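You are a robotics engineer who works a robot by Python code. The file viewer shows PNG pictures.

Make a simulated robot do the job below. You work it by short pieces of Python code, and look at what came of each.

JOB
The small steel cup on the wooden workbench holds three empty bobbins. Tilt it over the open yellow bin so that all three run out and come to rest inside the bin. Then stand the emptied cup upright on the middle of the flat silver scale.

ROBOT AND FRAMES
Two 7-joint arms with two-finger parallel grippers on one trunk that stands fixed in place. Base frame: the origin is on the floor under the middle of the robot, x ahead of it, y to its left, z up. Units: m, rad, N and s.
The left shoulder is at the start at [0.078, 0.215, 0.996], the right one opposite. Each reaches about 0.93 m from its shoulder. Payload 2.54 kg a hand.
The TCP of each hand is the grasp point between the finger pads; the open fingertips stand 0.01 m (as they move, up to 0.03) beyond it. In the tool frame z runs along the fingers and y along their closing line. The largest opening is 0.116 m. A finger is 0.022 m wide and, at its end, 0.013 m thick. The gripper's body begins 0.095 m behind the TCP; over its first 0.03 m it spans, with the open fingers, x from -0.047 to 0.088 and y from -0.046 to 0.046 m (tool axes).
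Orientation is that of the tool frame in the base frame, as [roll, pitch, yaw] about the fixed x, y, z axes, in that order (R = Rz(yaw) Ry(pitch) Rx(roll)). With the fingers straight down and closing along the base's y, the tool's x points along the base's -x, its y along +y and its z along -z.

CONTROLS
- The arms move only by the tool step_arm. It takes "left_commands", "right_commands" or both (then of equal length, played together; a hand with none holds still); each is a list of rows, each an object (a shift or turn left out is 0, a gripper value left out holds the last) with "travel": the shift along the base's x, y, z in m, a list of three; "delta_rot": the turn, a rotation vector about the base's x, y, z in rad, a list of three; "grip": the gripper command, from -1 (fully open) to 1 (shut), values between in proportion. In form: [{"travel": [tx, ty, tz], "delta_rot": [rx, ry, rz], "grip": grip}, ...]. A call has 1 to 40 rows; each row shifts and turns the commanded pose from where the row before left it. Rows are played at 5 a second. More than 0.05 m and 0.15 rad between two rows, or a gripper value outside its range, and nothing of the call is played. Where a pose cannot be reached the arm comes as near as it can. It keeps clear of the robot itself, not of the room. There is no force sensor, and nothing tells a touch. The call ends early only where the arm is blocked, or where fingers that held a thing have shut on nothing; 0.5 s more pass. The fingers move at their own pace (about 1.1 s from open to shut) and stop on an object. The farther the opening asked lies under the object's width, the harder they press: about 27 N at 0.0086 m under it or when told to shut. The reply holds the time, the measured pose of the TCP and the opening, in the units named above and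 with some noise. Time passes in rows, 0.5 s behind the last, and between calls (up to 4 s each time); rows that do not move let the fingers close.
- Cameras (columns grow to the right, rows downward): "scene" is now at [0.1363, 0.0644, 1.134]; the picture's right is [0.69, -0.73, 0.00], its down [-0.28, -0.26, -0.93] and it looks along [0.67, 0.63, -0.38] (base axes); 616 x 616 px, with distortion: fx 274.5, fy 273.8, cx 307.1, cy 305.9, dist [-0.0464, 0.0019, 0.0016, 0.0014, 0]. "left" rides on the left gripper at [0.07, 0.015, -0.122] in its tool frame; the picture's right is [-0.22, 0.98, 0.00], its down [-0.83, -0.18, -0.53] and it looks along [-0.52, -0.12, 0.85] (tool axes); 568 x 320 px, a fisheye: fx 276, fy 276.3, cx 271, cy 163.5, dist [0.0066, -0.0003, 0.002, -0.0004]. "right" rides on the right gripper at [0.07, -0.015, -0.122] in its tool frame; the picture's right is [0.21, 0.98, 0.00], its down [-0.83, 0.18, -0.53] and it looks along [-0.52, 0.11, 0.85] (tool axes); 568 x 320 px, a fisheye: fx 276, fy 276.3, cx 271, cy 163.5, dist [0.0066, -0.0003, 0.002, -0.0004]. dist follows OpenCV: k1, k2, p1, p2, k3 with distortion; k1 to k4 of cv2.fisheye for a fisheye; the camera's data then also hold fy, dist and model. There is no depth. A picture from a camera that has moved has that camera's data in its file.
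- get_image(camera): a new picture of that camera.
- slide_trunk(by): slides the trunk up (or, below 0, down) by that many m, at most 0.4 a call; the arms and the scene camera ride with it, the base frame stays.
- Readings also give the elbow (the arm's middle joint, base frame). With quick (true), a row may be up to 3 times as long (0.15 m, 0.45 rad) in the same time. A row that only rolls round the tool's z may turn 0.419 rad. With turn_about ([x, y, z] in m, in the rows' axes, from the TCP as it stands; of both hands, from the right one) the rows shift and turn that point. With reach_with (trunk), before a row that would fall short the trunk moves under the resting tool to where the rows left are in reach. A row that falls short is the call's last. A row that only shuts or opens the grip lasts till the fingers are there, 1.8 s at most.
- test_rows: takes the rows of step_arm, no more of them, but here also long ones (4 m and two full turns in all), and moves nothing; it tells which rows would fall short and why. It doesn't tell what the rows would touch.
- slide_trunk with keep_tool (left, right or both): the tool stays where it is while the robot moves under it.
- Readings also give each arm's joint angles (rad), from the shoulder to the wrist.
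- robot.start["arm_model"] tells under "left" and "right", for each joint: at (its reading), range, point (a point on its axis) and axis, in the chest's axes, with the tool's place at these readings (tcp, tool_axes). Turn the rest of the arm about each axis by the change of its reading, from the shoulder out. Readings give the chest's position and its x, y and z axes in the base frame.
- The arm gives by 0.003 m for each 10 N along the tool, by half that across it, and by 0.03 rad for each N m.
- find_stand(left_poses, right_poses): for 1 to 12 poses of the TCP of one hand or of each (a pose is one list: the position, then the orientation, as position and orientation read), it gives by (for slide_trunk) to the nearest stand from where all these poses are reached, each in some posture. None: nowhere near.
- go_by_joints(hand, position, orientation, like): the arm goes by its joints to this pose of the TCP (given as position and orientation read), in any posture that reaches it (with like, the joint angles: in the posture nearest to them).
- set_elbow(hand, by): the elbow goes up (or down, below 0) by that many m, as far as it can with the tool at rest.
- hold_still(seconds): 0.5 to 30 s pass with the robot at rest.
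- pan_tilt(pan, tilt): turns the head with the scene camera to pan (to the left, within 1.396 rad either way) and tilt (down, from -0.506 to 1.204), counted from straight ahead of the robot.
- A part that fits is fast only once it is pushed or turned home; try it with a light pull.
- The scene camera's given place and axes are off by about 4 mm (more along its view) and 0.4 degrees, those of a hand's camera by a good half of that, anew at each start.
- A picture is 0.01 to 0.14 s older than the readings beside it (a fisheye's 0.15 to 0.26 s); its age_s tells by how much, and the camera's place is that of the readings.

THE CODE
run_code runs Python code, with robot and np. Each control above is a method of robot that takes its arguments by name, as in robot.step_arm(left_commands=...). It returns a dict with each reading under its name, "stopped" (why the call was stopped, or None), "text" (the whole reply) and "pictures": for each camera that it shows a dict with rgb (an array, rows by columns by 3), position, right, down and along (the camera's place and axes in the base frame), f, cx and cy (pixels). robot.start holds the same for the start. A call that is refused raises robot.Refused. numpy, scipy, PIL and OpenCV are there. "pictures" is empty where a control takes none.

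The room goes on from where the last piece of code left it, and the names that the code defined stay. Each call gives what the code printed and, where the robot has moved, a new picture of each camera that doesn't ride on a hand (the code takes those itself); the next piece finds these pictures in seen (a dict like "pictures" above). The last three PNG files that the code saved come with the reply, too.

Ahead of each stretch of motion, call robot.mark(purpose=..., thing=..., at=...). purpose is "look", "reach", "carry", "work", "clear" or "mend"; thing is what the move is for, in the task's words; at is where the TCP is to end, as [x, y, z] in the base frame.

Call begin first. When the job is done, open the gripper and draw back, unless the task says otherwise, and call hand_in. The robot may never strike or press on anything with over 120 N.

Request:
begin()

```text
The code runs in /workdir/runs/start0.
t: 0.0
left_position: [0.3188, 0.4548, 1.266]
left_orientation: [3.138, 0.001, 3.141]
left_opening: 0.1159
left_joint angles: [2.957, -0.077, 2.042, 1.101, 0.22, 2.011, 2.147]
left_elbow: [0.151, 0.2057, 1.3357]
right_position: [0.3339, 0.0031, 1.266]
right_orientation: [3.14, 0.0, 3.141]
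right_opening: 0.1159
right_joint angles: [2.96, 0.106, -2.1, 1.119, -0.232, 2.011, -2.21]
right_elbow: [0.149, -0.2334, 1.3389]
trunk travel left (down, up): [-0.232, 0.057]
chest position: [0.0484, -0.0002, 0.9958]
chest axes: [[1.0, 0.0, 0.0], [0.0, 1.0, 0.0], [0.0, 0.0, 1.0]]
head pan, tilt: [0.756, 0.389]
at 0 s; pictures: scene
```

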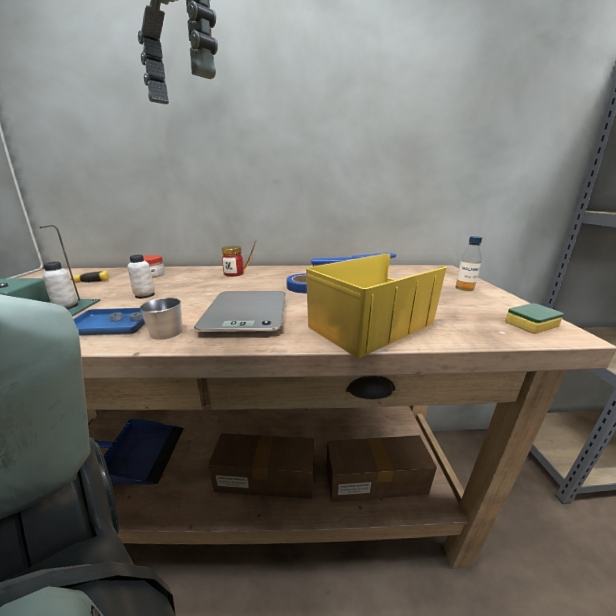

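```python
import numpy as np, cv2, json
from PIL import Image
print(robot.start.keys())
print(robot.start['text'])
print(robot.start['arm_model'])
P={}
for c in ['scene','left','right']:
    r=robot.get_image(camera=c)
    p=r['pictures'][c]; P[c]=p
    print(c,{k:v for k,v in p.items() if k!='rgb'})
S0=P['scene']
Image.fromarray(S0['rgb'][200:400,0:330]).resize((1320,800),Image.LANCZOS).save('a.png')
Image.fromarray(P['left']['rgb']).resize((1136,640),Image.LANCZOS).save('l.png')
Image.fromarray(P['right']['rgb']).resize((1136,640),Image.LANCZOS).save('r.png')
```

```text
dict_keys(['stopped', 'text', 't', 'left_position', 'left_orientation', 'left_opening', 'left_joint angles', 'left_elbow', 'right_position', 'right_orientation', 'right_opening', 'right_joint angles', 'right_elbow', 'trunk travel left (down, up)', 'chest position', 'chest axes', 'head pan, tilt', 'pictures', 'arm_model'])
t: 0.0
left_position: [0.3188, 0.4548, 1.266]
left_orientation: [3.138, 0.001, 3.141]
left_opening: 0.1159
left_joint angles: [2.957, -0.077, 2.042, 1.101, 0.22, 2.011, 2.147]
left_elbow: [0.151, 0.2057, 1.3357]
right_position: [0.3339, 0.0031, 1.266]
right_orientation: [3.14, 0.0, 3.141]
right_opening: 0.1159
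right_joint angles: [2.96, 0.106, -2.1, 1.119, -0.232, 2.011, -2.21]
right_elbow: [0.149, -0.2334, 1.3389]
trunk travel left (down, up): [-0.232, 0.057]
chest position: [0.0484, -0.0002, 0.9958]
chest axes: [[1.0, 0.0, 0.0], [0.0, 1.0, 0.0], [0.0, 0.0, 1.0]]
head pan, tilt: [0.756, 0.389]
{'left': {'at': [2.95624, -0.07627, 2.04256, 1.10183, 0.22026, 2.00992, 2.14641], 'range': [[-1.15192, 2.96706], [-0.40143, 2.56563], [-2.56563, 2.56563], [0.03491, 2.51327], [-2.86234, 2.86234], [-2.00713, 2.00713], [-3.00197, 3.00197]], 'point': [[0.03, 0.1506, 0.0], [0.03, 0.215, 0.0], [0.0493, 0.207, 0.1029], [0.1035, 0.2061, 0.3427], [0.1562, 0.2792, 0.4069], [0.2701, 0.4544, 0.5058], [0.2702, 0.4545, 0.4508]], 'axis': [[0.0, -1.0, 0.0], [-0.9829, 0.0, 0.1842], [-0.1837, 0.0762, -0.98], [-0.8692, 0.4531, 0.1982], [-0.4926, -0.7578, -0.4278], [-0.8386, 0.5447, 0.0007], [-0.001, -0.0029, 1.0]], 'slides': [False, False, False, False, False, False, False], 'tcp': [0.2703, 0.455, 0.2708], 'tool_axes': [[-1.0, 0.0005, -0.001], [0.0005, 1.0, 0.0029], [0.001, 0.0029, -1.0]]}, 'right': {'at': [2.96008, 0.10647, -2.09928, 1.11876, -0.23248, 2.00992, -2.20959], 'range': [[-1.15192, 2.96706], [-0.40143, 2.56563], [-2.56563, 2.56563], [0.03491, 2.51327], [-2.86234, 2.86234], [-2.00713, 2.00713], [-3.00197, 3.00197]], 'point': [[0.03, -0.1506, 0.0], [0.03, -0.215, 0.0], [0.0489, -0.2261, 0.1027], [0.1031, -0.235, 0.3423], [0.1605, -0.1654, 0.4063], [0.2852, 0.0025, 0.5049], [0.2853, 0.0025, 0.4499]], 'axis': [[0.0, -1.0, 0.0], [0.9836, 0.0, -0.1806], [0.1795, -0.1062, 0.978], [-0.8397, 0.5014, 0.2086], [0.5394, 0.7261, 0.4264], [-0.8028, 0.5963, 0.0003], [0.0006, 0.0013, -1.0]], 'slides': [False, False, False, False, False, False, False], 'tcp': [0.2854, 0.0028, 0.2699], 'tool_axes': [[-1.0, 0.0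, -0.0006], [0.0, 1.0, 0.0013], [0.0006, 0.0013, -1.0]]}}
scene {'position': array([0.1363, 0.0644, 1.134 ]), 'right': array([ 0.6863, -0.7273,  0.    ]), 'down': array([-0.2761, -0.2606, -0.9251]), 'along': array([ 0.6728,  0.6349, -0.3797]), 'f': 274.5, 'cx': 307.1, 'cy': 305.9, 'fy': 273.8, 'dist': array([-0.0464,  0.0019,  0.0016,  0.0014,  0.    ]), 'model': 'radial', 'age_s': 0.041}
left {'position': array([0.2465, 0.4705, 1.3863]), 'right': array([0.2137, 0.9769, 0.0028]), 'down': array([ 0.8255, -0.1821,  0.5343]), 'along': array([ 0.5224, -0.1118, -0.8454]), 'f': 276.0, 'cx': 271.0, 'cy': 163.5, 'fy': 276.3, 'dist': array([ 0.0066, -0.0003,  0.002 , -0.0004]), 'model': 'fisheye', 'age_s': 0.227}
right {'position': array([ 0.2625, -0.0132,  1.3859]), 'right': array([-2.146e-01,  9.767e-01,  7.000e-04]), 'down': array([0.8254, 0.181 , 0.5347]), 'along': array([ 0.5222,  0.1154, -0.845 ]), 'f': 276.0, 'cx': 271.0, 'cy': 163.5, 'fy': 276.3, 'dist': array([ 0.0066, -0.0003,  0.002 , -0.0004]), 'model': 'fisheye', 'age_s': 0.218}
at 0 s; pictures: a.png, l.png, r.png
```

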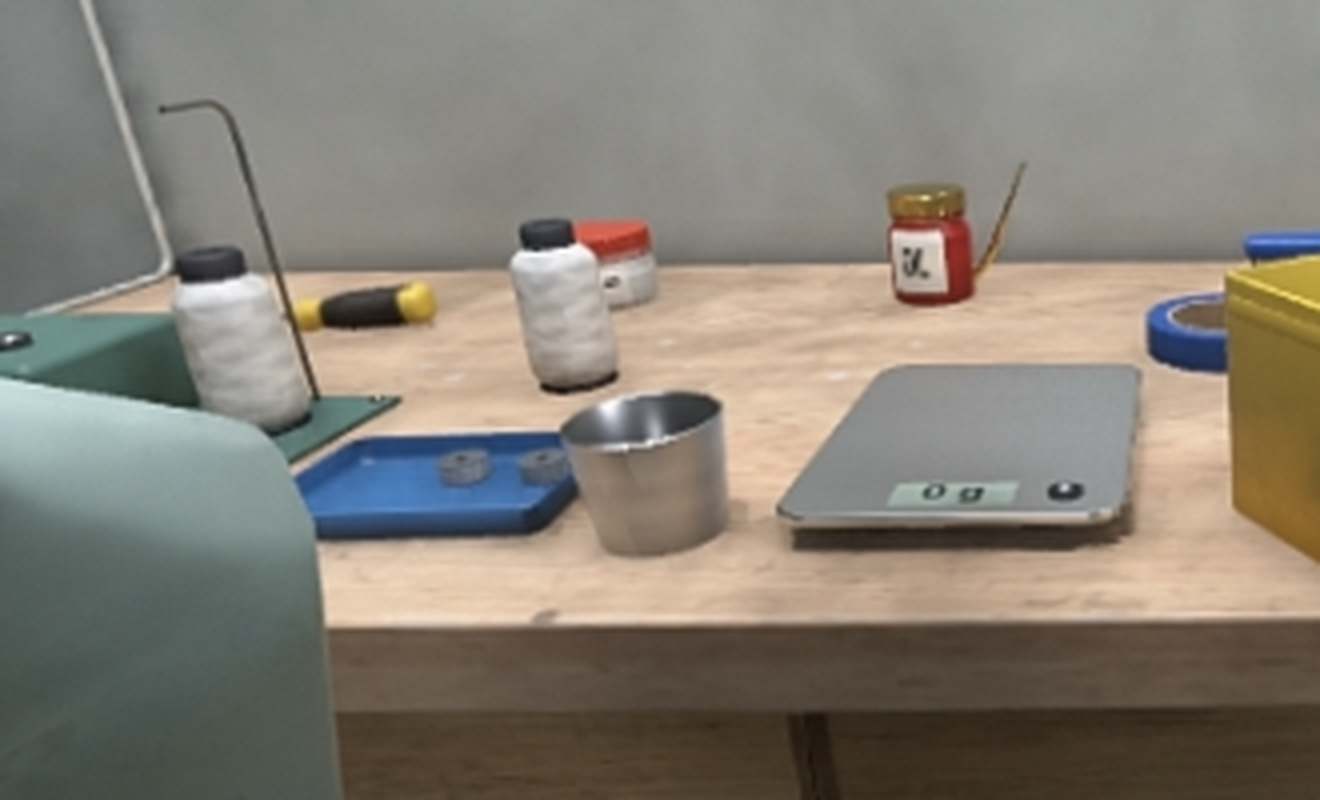

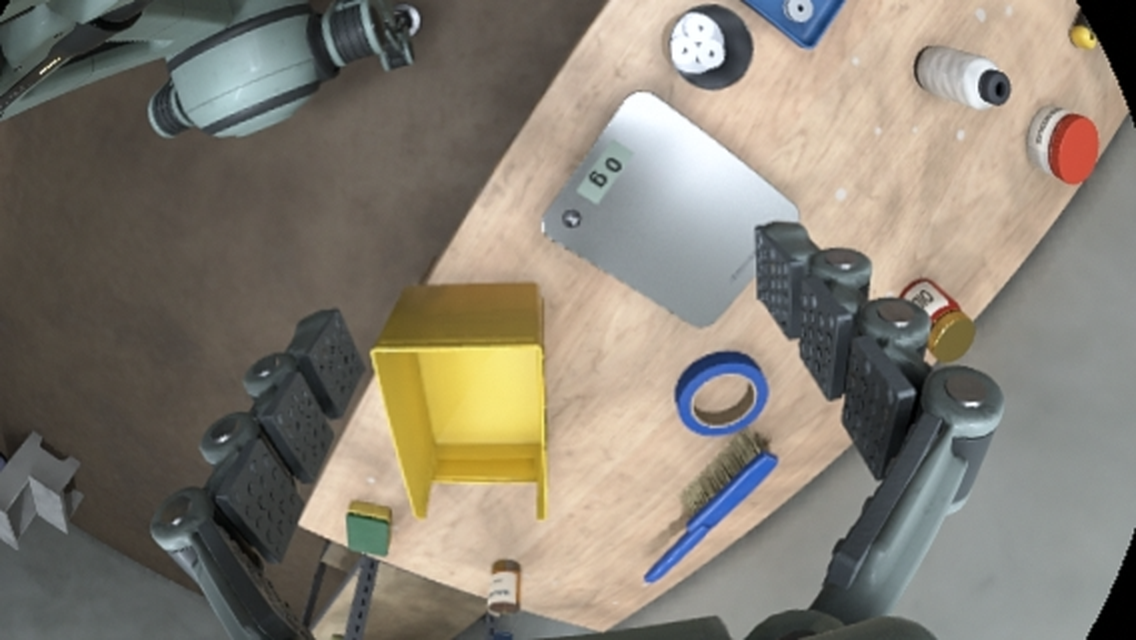

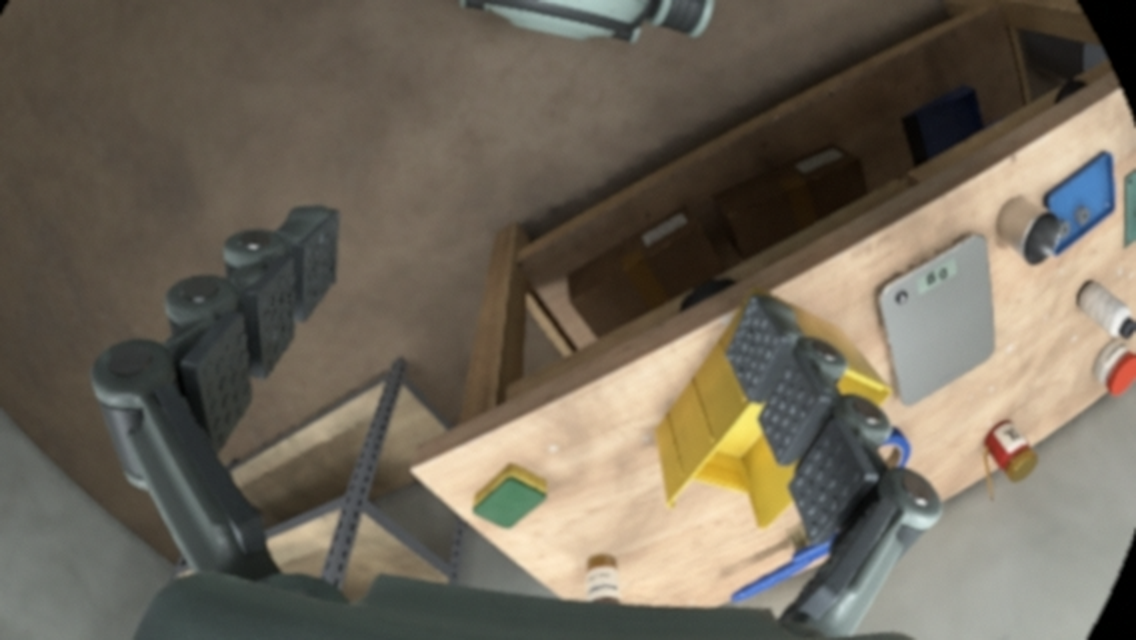

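```python
def ray(p,uv):
    K=np.array([[p['f'],0,p['cx']],[0,p['fy'],p['cy']],[0,0,1.]])
    pt=np.array(uv,float).reshape(1,1,2)
    if p['model']=='fisheye':
        xd=(uv[0]-p['cx'])/p['f']; yd=(uv[1]-p['cy'])/p['fy']
        td=np.hypot(xd,yd); th=td; k=p['dist']
        for _ in range(20):
            th=td/(1+k[0]*th**2+k[1]*th**4+k[2]*th**6+k[3]*th**8)
        s=np.sin(th)/max(td,1e-9)
        v=np.array([xd*s,yd*s,np.cos(th)])
    else:
        n=cv2.undistortPointsIter(pt,K,np.array(p['dist']),None,None,(3,100,1e-9)).ravel()
        v=np.array([n[0],n[1],1.])
    d=v[0]*np.array(p['right'])+v[1]*np.array(p['down'])+v[2]*np.array(p['along'])
    return np.array(p['position']),d/np.linalg.norm(d)
def proj(p,X):
    X=np.atleast_2d(X)-p['position']
    c=np.stack([X@p['right'],X@p['down'],X@p['along']],1)
    k=p['dist']
    if p['model']=='fisheye':
        r=np.hypot(c[:,0],c[:,1]); th=np.arctan2(r,c[:,2])
        td=th*(1+k[0]*th**2+k[1]*th**4+k[2]*th**6+k[3]*th**8)
        x=c[:,0]/r*td;y=c[:,1]/r*td
    else:
        a=c[:,0]/c[:,2];b=c[:,1]/c[:,2];r2=a*a+b*b
        f=1+k[0]*r2+k[1]*r2**2+k[4]*r2**3
        x=a*f+2*k[2]*a*b+k[3]*(r2+2*a*a); y=b*f+k[2]*(r2+2*b*b)+2*k[3]*a*b
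    return np.stack([x*p['f']+p['cx'],y*p['fy']+p['cy']],1)
def tri(obs):
    A=np.zeros((3,3));b=np.zeros(3)
    for p,uv in obs:
        o,d=ray(p,uv);M=np.eye(3)-np.outer(d,d);A+=M;b+=M@o
    X=np.linalg.solve(A,b)
    return X,[np.round(proj(p,X)[0]-uv,1) for p,uv in obs]
def onz(p,uv,z):
    o,d=ray(p,uv);return o+d*(z-o[2])/d[2]
def crop(p,x0,y0,x1,y1,s,name,pts=None,grid=10,lines=None):
    im=np.array(Image.fromarray(p['rgb'][y0:y1,x0:x1]).resize(((x1-x0)*s,(y1-y0)*s),Image.BICUBIC)).copy()
    T=lambda u,v:(int(round((u-x0+.5)*s-.5)),int(round((v-y0+.5)*s-.5)))
    if grid:
        for u in range((x0//grid+1)*grid,x1,grid):
            a=T(u,0)[0];cv2.line(im,(a,0),(a,8),(255,0,0),1);cv2.putText(im,str(u),(a-12,20),0,0.4,(255,0,0),1)
            for v in range((y0//grid+1)*grid,y1,grid): cv2.circle(im,T(u,v),1,(255,0,0),-1)
        for v in range((y0//grid+1)*grid,y1,grid):
            a=T(0,v)[1];cv2.line(im,(0,a),(8,a),(255,0,0),1);cv2.putText(im,str(v),(10,a+4),0,0.4,(255,0,0),1)
    if pts is not None:
        for u,v in proj(p,pts): cv2.circle(im,T(u,v),1,(0,255,0),-1)
    if lines is not None:
        for L in lines:
            q=np.array([T(u,v) for u,v in proj(p,L)],np.int32); cv2.polylines(im,[q],False,(255,0,255),1,cv2.LINE_AA)
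    Image.fromarray(im).save(name)
L0=P['left'];R0=P['right']
crop(S0,130,270,300,360,8,'a.png')
crop(S0,295,240,460,370,8,'b.png')
crop(L0,260,0,420,175,6,'c.png')
```

```text
at 0 s; pictures: a.png, b.png, c.png
```

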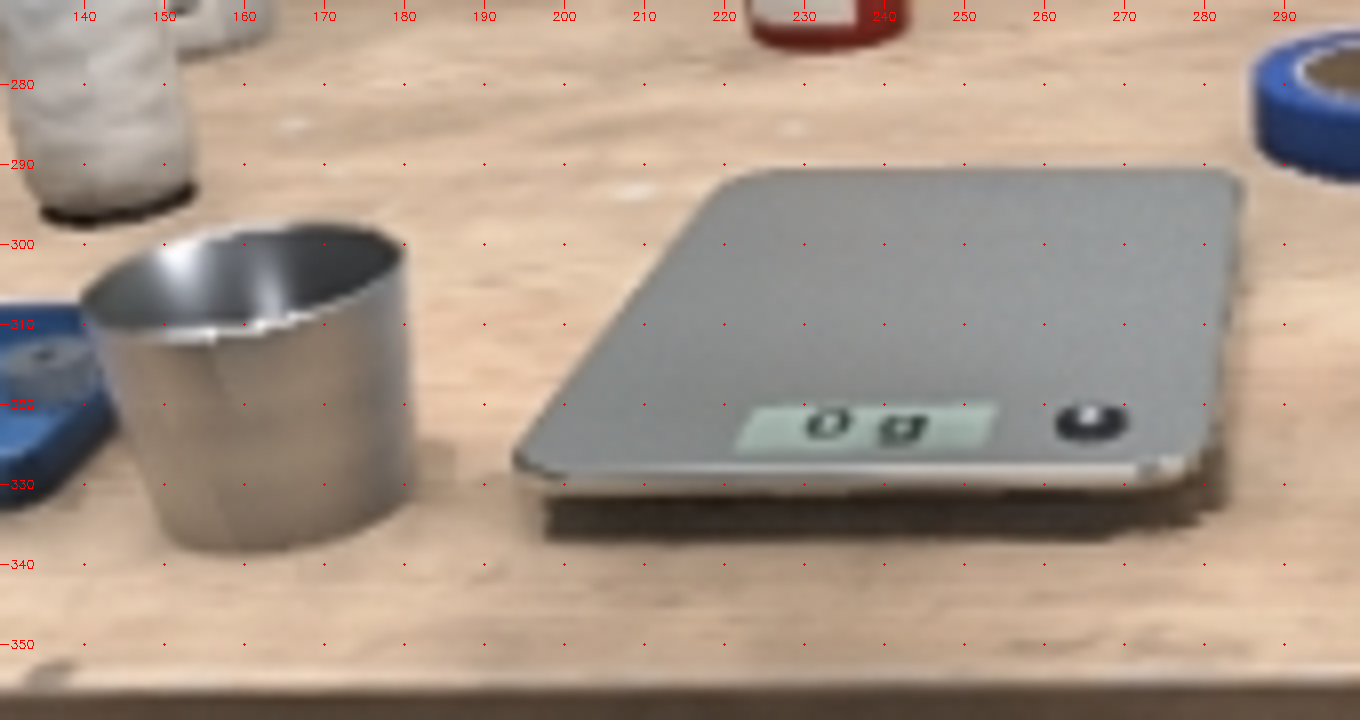

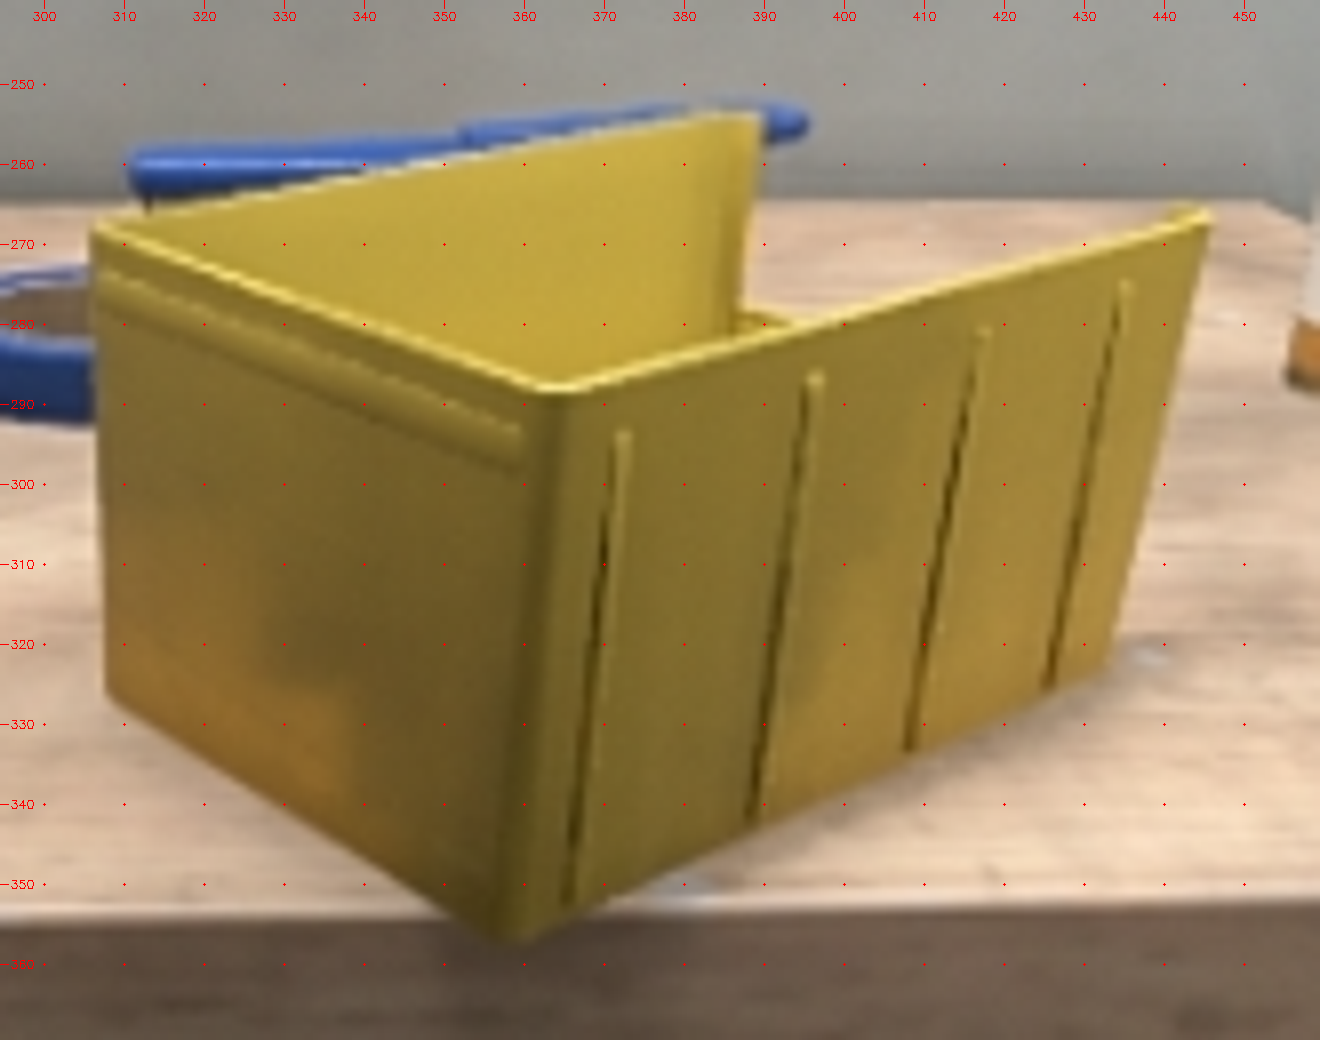

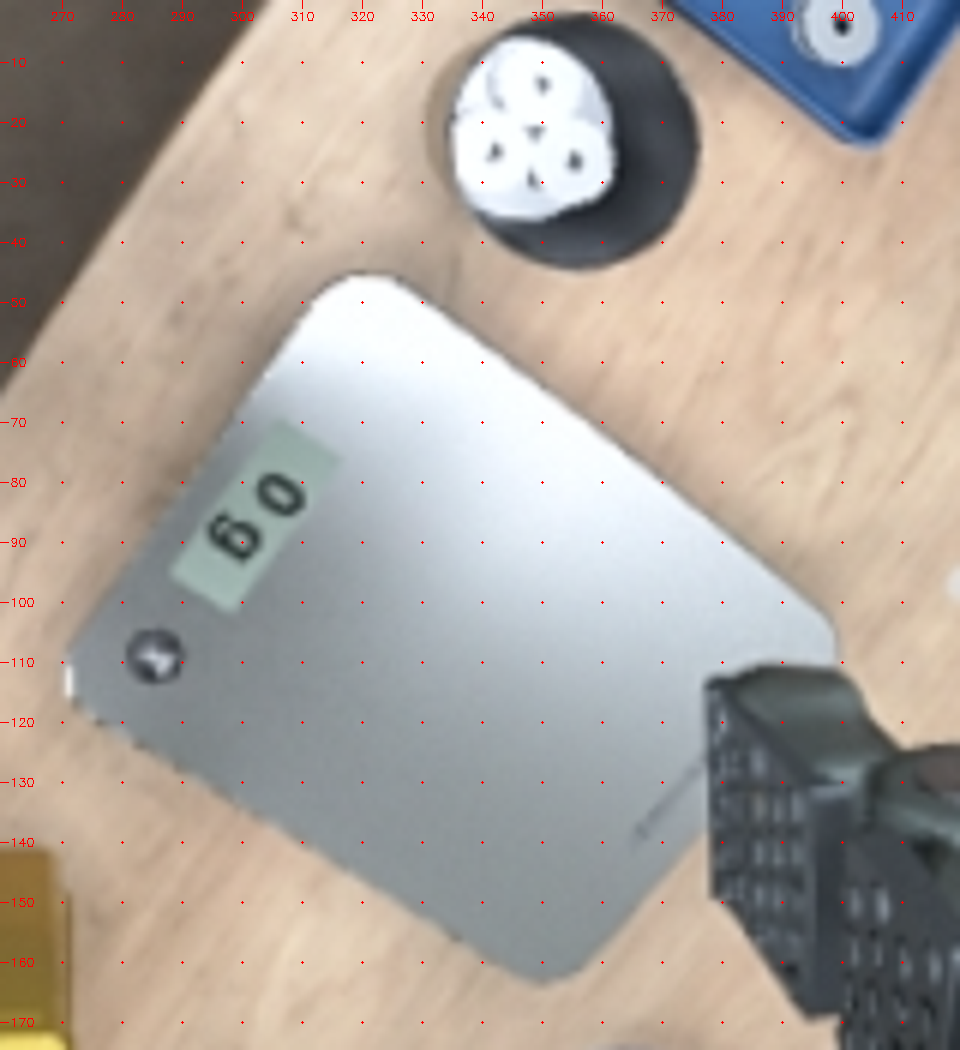

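```python
crop(L0,140,120,300,280,6,'a.png')
crop(R0,420,70,568,215,7,'b.png')
crop(R0,310,130,460,275,7,'c.png')
```

```text
at 0 s; pictures: a.png, b.png, c.png
```

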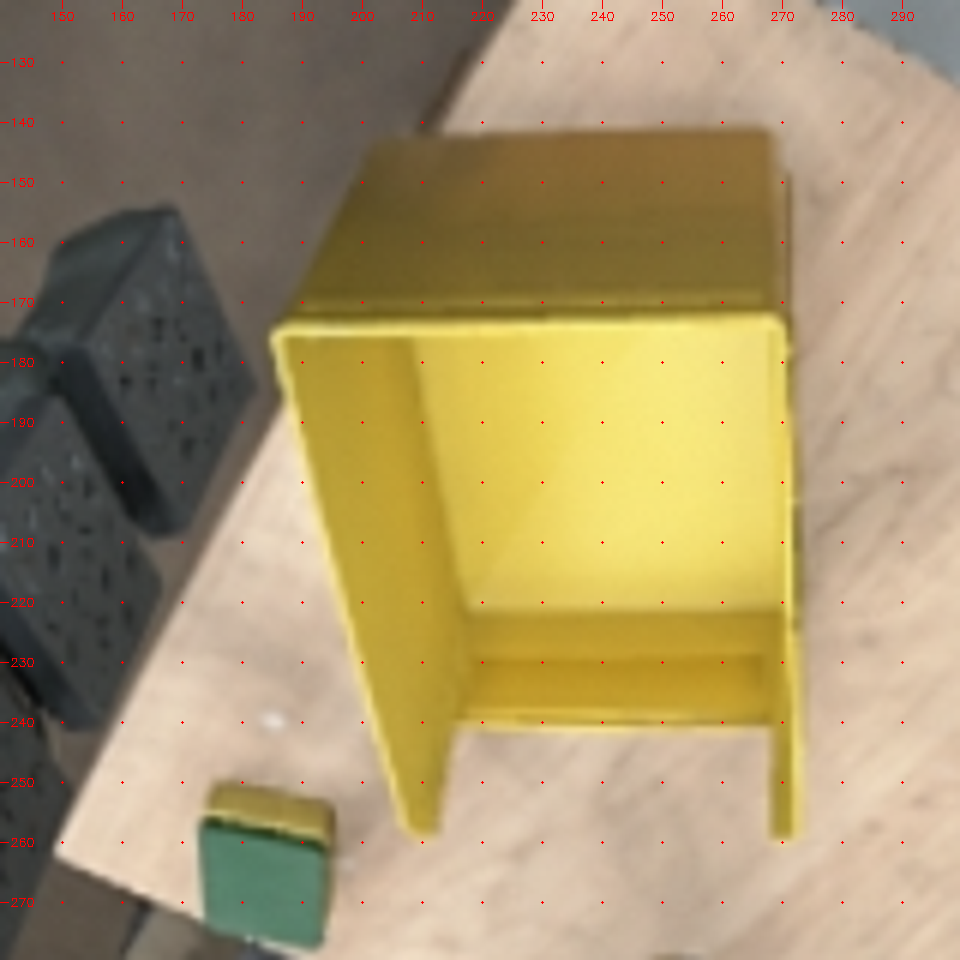

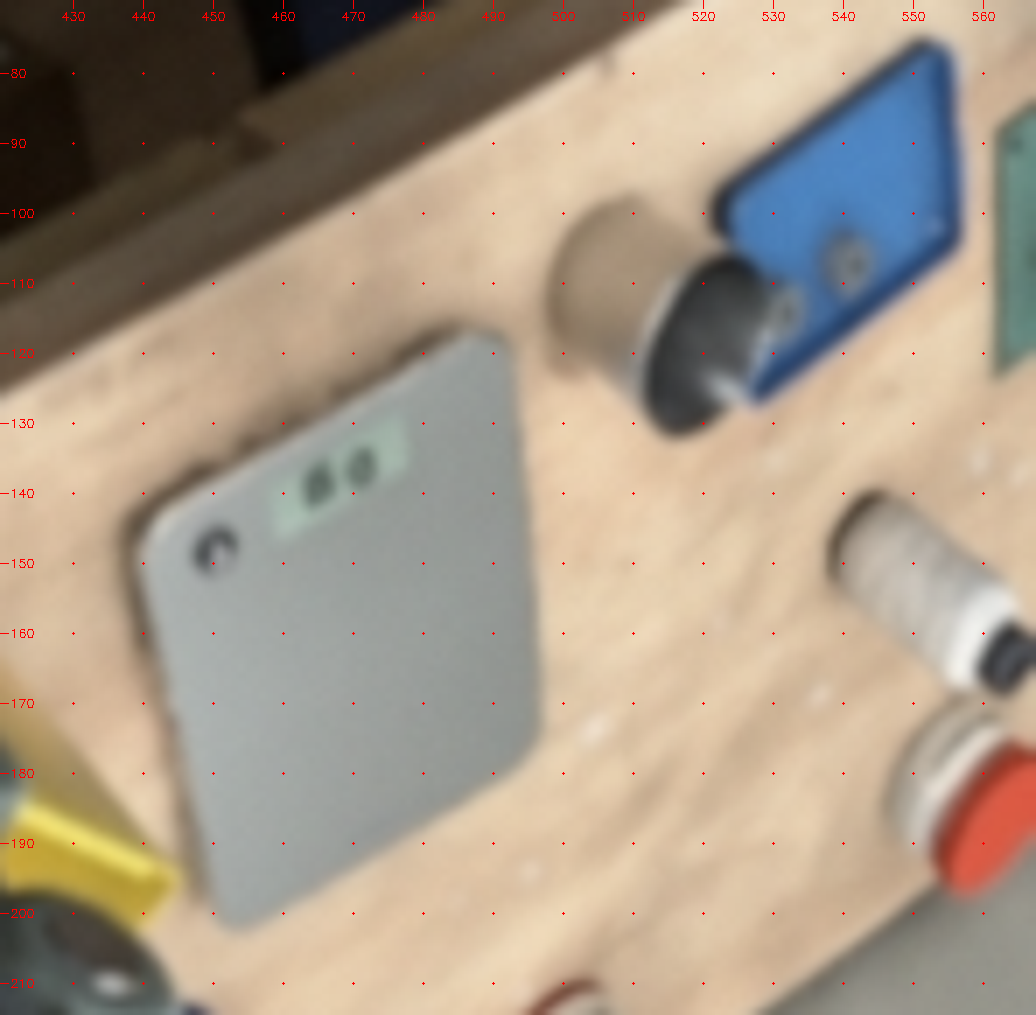

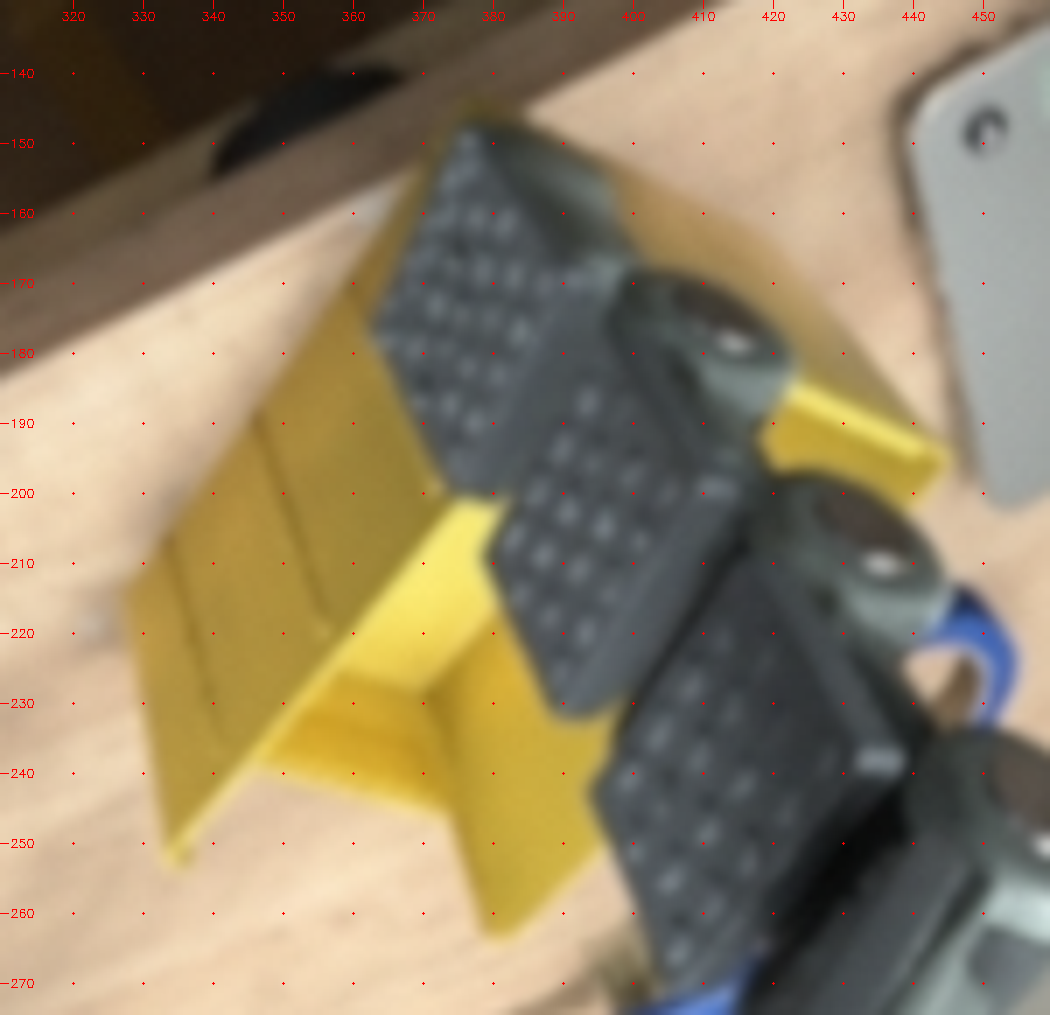

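```python
np.set_printoptions(precision=4,suppress=True,linewidth=150)
F={'button':[(S0,(265.8,322.3)),(L0,(285.6,109)),(R0,(450.3,148.2))],
'zero':[(S0,(232.8,322.6)),(L0,(306.5,82.2)),(R0,(471.2,136.4))],
'disp_fl':[(S0,(221.2,326.2)),(L0,(306.2,69.5))],
'disp_br':[(S0,(254.3,319.7)),(L0,(298.7,102)),(R0,(459.3,146.7))],
'spot1':[(S0,(208.6,293.3)),(L0,(420.5,97)),(R0,(504.3,174))],
'spot2':[(S0,(438.3,321.5)),(L0,(185.2,239.6)),(R0,(323.3,218.5))],
'bin_nl_top':[(S0,(306.3,267.8)),(L0,(270,172.5)),(R0,(444.5,194.5))],
'bin_nr_top':[(S0,(363.5,288.3)),(L0,(185.3,174.5))],
'bin_fr_top':[(S0,(446,266.3)),(L0,(208,258.5)),(R0,(334,253))],
'bin_fl_top':[(S0,(386,253.7)),(L0,(272,259)),(R0,(381,263.5))],
'bin_nl_bot':[(S0,(307.8,326)),(L0,(268,141))],
'bin_nr_bot':[(S0,(358,357.7)),(L0,(202,143))],
'corner':[(L0,(148.7,262)),(R0,(205,234.5))]}
for k,o in F.items(): print(k,*tri(o))
```

```text
button [0.4346 0.458  0.8977] [array([-0. ,  0.7]), array([-0.5, -0.5]), array([0.4, 1. ])]
zero [0.3902 0.5057 0.8969] [array([0.2, 0.6]), array([-0.5, -0.9]), array([0.4, 1. ])]
disp_fl [0.3673 0.5101 0.8973] [array([ 0.4, -0.1]), array([ 0.1, -0.4])]
disp_br [0.4254 0.4843 0.8975] [array([-0.4,  0.9]), array([-0.7, -0.7]), array([0.3, 1.4])]
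spot1 [0.464  0.7441 0.8807] [array([0.4, 0.6]), array([-0.4, -0.6]), array([0.6, 0.7])]
spot2 [0.6528 0.1895 0.9415] [array([ 12. , -13.9]), array([  5.5, -12.7]), array([-1.4, -0.8])]
bin_nl_top [0.5006 0.4123 1.002 ] [array([-0.8,  1.5]), array([-1.2, -0.1]), array([0.6, 1.6])]
bin_nr_top [0.4738 0.2688 1.0035] [array([-0.5,  0.3]), array([-0.2,  0.4])]
bin_fr_top [0.6999 0.2255 1.0033] [array([-1.1,  0.7]), array([-0.6, -0. ]), array([-0.2,  0.8])]
bin_fl_top [0.7274 0.3675 1.0024] [array([0.2, 1. ]), array([-0.5, -0.3]), array([0.8, 1. ])]
bin_nl_bot [0.5034 0.4093 0.8825] [array([-0.2,  0.1]), array([-0. ,  0.1])]
bin_nr_bot [0.4787 0.2712 0.8793] [array([-0.3,  0.2]), array([-0.1,  0.2])]
corner [ 0.8488 -0.0715  0.8722] [array([-0.1, -0.7]), array([-0.1,  0.8])]
at 0 s; pictures: none, as the robot has not moved
```

```python
from scipy.optimize import least_squares
def circ(c,r,n=200):
    a=np.linspace(0,2*np.pi,n);return np.stack([c[0]+r*np.cos(a),c[1]+r*np.sin(a),np.full(n,c[2])],1)
def cd(p,C,uv):
    q=proj(p,C);a=q[:-1];b=q[1:];out=[]
    for u in np.array(uv,float):
        t=np.clip(((u-a)*(b-a)).sum(1)/((b-a)**2).sum(1),0,1)
        out.append(np.min(np.linalg.norm(a+t[:,None]*(b-a)-u,axis=1)))
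    return np.array(out)
rimS=[(139.5,307),(180.2,301),(168,297.3),(153,312.2),(150,300.3),(170,308.5)]
rimL=[(376.3,23),(356,44.5),(356,1.8),(334.5,23),(370,38.5),(370,8)]
rimR=[(516,132),(511.3,123),(523.5,105.5),(529.5,114)]
botS=[(160,338.5),(150,336),(170,337.3),(180.5,332)]
botR=[(497.7,112),(509,97.7),(502,102)]
botL=[(330.3,22)]
def res(x):
    T=circ((x[0],x[1],x[2]),x[3]);B=circ((x[0],x[1],0.88),x[4])
    return np.concatenate([cd(S0,T,rimS),cd(L0,T,rimL),cd(R0,T,rimR)*.5,cd(S0,B,botS),cd(R0,B,botR)*.5,cd(L0,B,botL)])
c0=onz(L0,(355.5,23),0.95);print(c0)
s=least_squares(res,[c0[0],c0[1],0.95,0.035,0.03]);print(s.x,s.fun)
cup=s.x
# scale edges in the left picture
zs=0.897
E={'front':[(272,106),(310,53)],'left':[(330,48.5),(395,100)],'right':[(275,119),(344,161.5)],'back':[(358,159.5),(377,139)]}
Ln={k:[onz(L0,u,zs)[:2] for u in v] for k,v in E.items()}
def inter(a,b):
    t=np.linalg.solve(np.stack([a[1]-a[0],b[0]-b[1]],1),b[0]-a[0]);return a[0]+t[0]*(a[1]-a[0])
C=np.array([inter(Ln[a],Ln[b]) for a,b in [('front','left'),('left','back'),('back','right'),('right','front')]]);print(C,C.mean(0),np.linalg.norm(C-np.roll(C,1,0),axis=1))
E={'front':[(200,327.7),(270,327.3)],'left':[(195,325),(219,293)],'right':[(281,324),(284.8,294)],'back':[(227,290.7),(279,290.5)]}
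Ln={k:[onz(S0,u,zs)[:2] for u in v] for k,v in E.items()}
C2=np.array([inter(Ln[a],Ln[b]) for a,b in [('front','left'),('left','back'),('back','right'),('right','front')]]);print(C2,C2.mean(0))
for u in [(100,355.3),(300,354.5),(450,352.5),(610,348)]: print('edge',onz(S0,u,0.88))
for u in [(404,24.5),(373,1),(420,2)]: print('tray',onz(L0,u,0.895))
for u in [(132,334),(79,335),(145,322)]: print('trayS',onz(S0,u,0.88))
print('thread',onz(S0,(144,295),0.88),'thread2',onz(S0,(68,306),0.885),'mach',onz(S0,(100,300),0.88))
print('tape',onz(S0,(300,289),0.88))
lines=[circ(cup[:3],cup[3]),circ((cup[0],cup[1],0.88),cup[4]),np.c_[np.r_[C,C[:1]],np.full(5,zs)]]
crop(S0,130,270,300,360,8,'a.png',lines=lines);crop(L0,260,0,420,175,6,'c.png',lines=lines)
```

```text
[0.2922 0.5962 0.95  ]
[0.293  0.5997 0.9402 0.0356 0.0296] [0.4221 0.143  0.4192 0.6353 0.4978 0.0522 0.2028 0.3772 0.548  0.1887 0.0526 0.2695 0.733  0.1179 0.5212 0.3569 0.7743 0.2906 0.4086 0.3265 0.1803
 0.7904 0.2488 0.0537]
[[0.3201 0.5414]
 [0.4779 0.6984]
 [0.5937 0.5753]
 [0.4381 0.4211]] [0.4574 0.5591] [0.1685 0.2226 0.169  0.2189]
[[0.3255 0.5445]
 [0.4765 0.7001]
 [0.5948 0.5764]
 [0.4431 0.4237]] [0.46   0.5612]
edge [0.1764 0.5962 0.88  ]
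edge [0.4192 0.348  0.88  ]
edge [0.6016 0.1621 0.88  ]
edge [ 0.8238 -0.0589  0.88  ]
tray [0.3094 0.7068 0.895 ]
tray [0.2614 0.6506 0.895 ]
tray [0.2682 0.7458 0.895 ]
trayS [0.241  0.6419 0.88  ]
trayS [0.1629 0.7168 0.88  ]
trayS [0.2785 0.6824 0.88  ]
thread [0.3358 0.8722 0.88  ] thread2 [0.1691 0.9161 0.885 ] mach [0.2391 0.9203 0.88  ]
tape [0.6655 0.5918 0.88  ]
at 0 s; pictures: a.png, c.png
```

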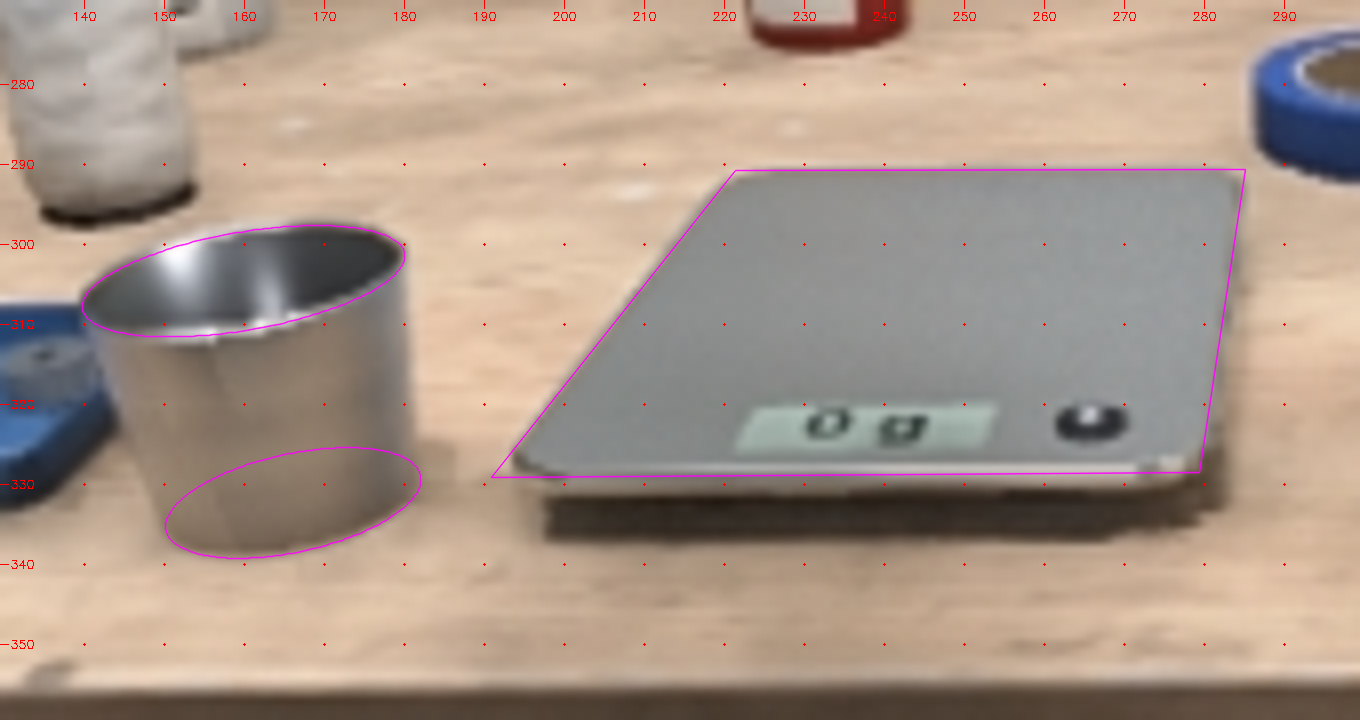

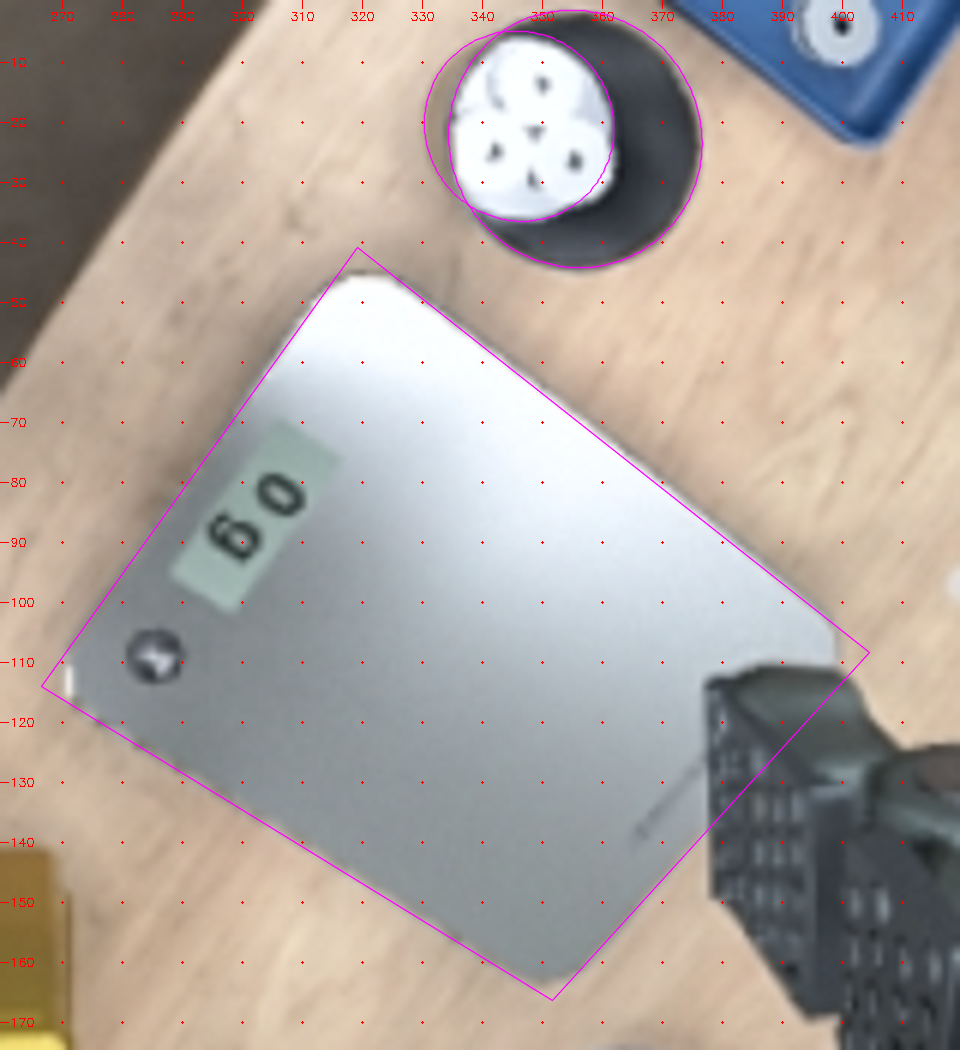

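```python
from scipy.spatial.transform import Rotation as Rot
AM=robot.start['arm_model']['left']
q_at=np.array(AM['at']);rng=np.array(AM['range']);pts=np.array(AM['point']);axs=np.array(AM['axis']);axs/=np.linalg.norm(axs,axis=1)[:,None]
chest=np.array(robot.start['chest position'])
def fk(q,chest=chest):
    R=np.eye(3);t=np.zeros(3);J=[];A=[]
    for i in range(7):
        J.append(R@pts[i]+t+chest);A.append(R@axs[i])
        Ri=Rot.from_rotvec(axs[i]*(q[i]-q_at[i])).as_matrix()
        t=R@(pts[i]-Ri@pts[i])+t;R=R@Ri
    return R@np.array(AM['tcp'])+t+chest,R@np.array(AM['tool_axes']).T,np.array(J),np.array(A)
p0=np.array(robot.start['left_position']);Rs=Rot.from_euler('xyz',robot.start['left_orientation']).as_matrix()
print(fk(q_at)[:2],Rs)
tp=[]
for y in (-0.058,0.058):
    for z in (0.01,0,-0.01,-0.02,-0.03,-0.04,-0.05,-0.06):
        for x in (-0.011,0.011): tp.append(p0+Rs@np.array([x,y,z]))
crop(S0,120,0,240,115,8,'a.png',pts=np.array(tp),grid=0)
crop(L0,60,90,520,320,3,'b.png',pts=np.array(tp),grid=0)
print('lip',tri([(L0,(268,240.5)),(R0,(374,246)),(S0,(387,278.5))]))
print('floor far',onz(L0,(218,221.5),0.883),onz(L0,(269,221.5),0.883))
```

```text
(array([0.3187, 0.4548, 1.2666]), array([[-1.    ,  0.0005,  0.001 ],
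       [ 0.0005,  1.    ,  0.0029],
       [-0.001 ,  0.0029, -1.    ]])) [[-1.      0.0006  0.001 ]
 [ 0.0006  1.      0.0036]
 [-0.001   0.0036 -1.    ]]
lip (array([0.725 , 0.3591, 0.9462]), [array([-0.3, -0.5]), array([-0.3,  0.8]), array([-0.6,  0.1])])
floor far [0.6999 0.2337 0.883 ] [0.7257 0.362  0.883 ]
at 0 s; pictures: a.png, b.png
```

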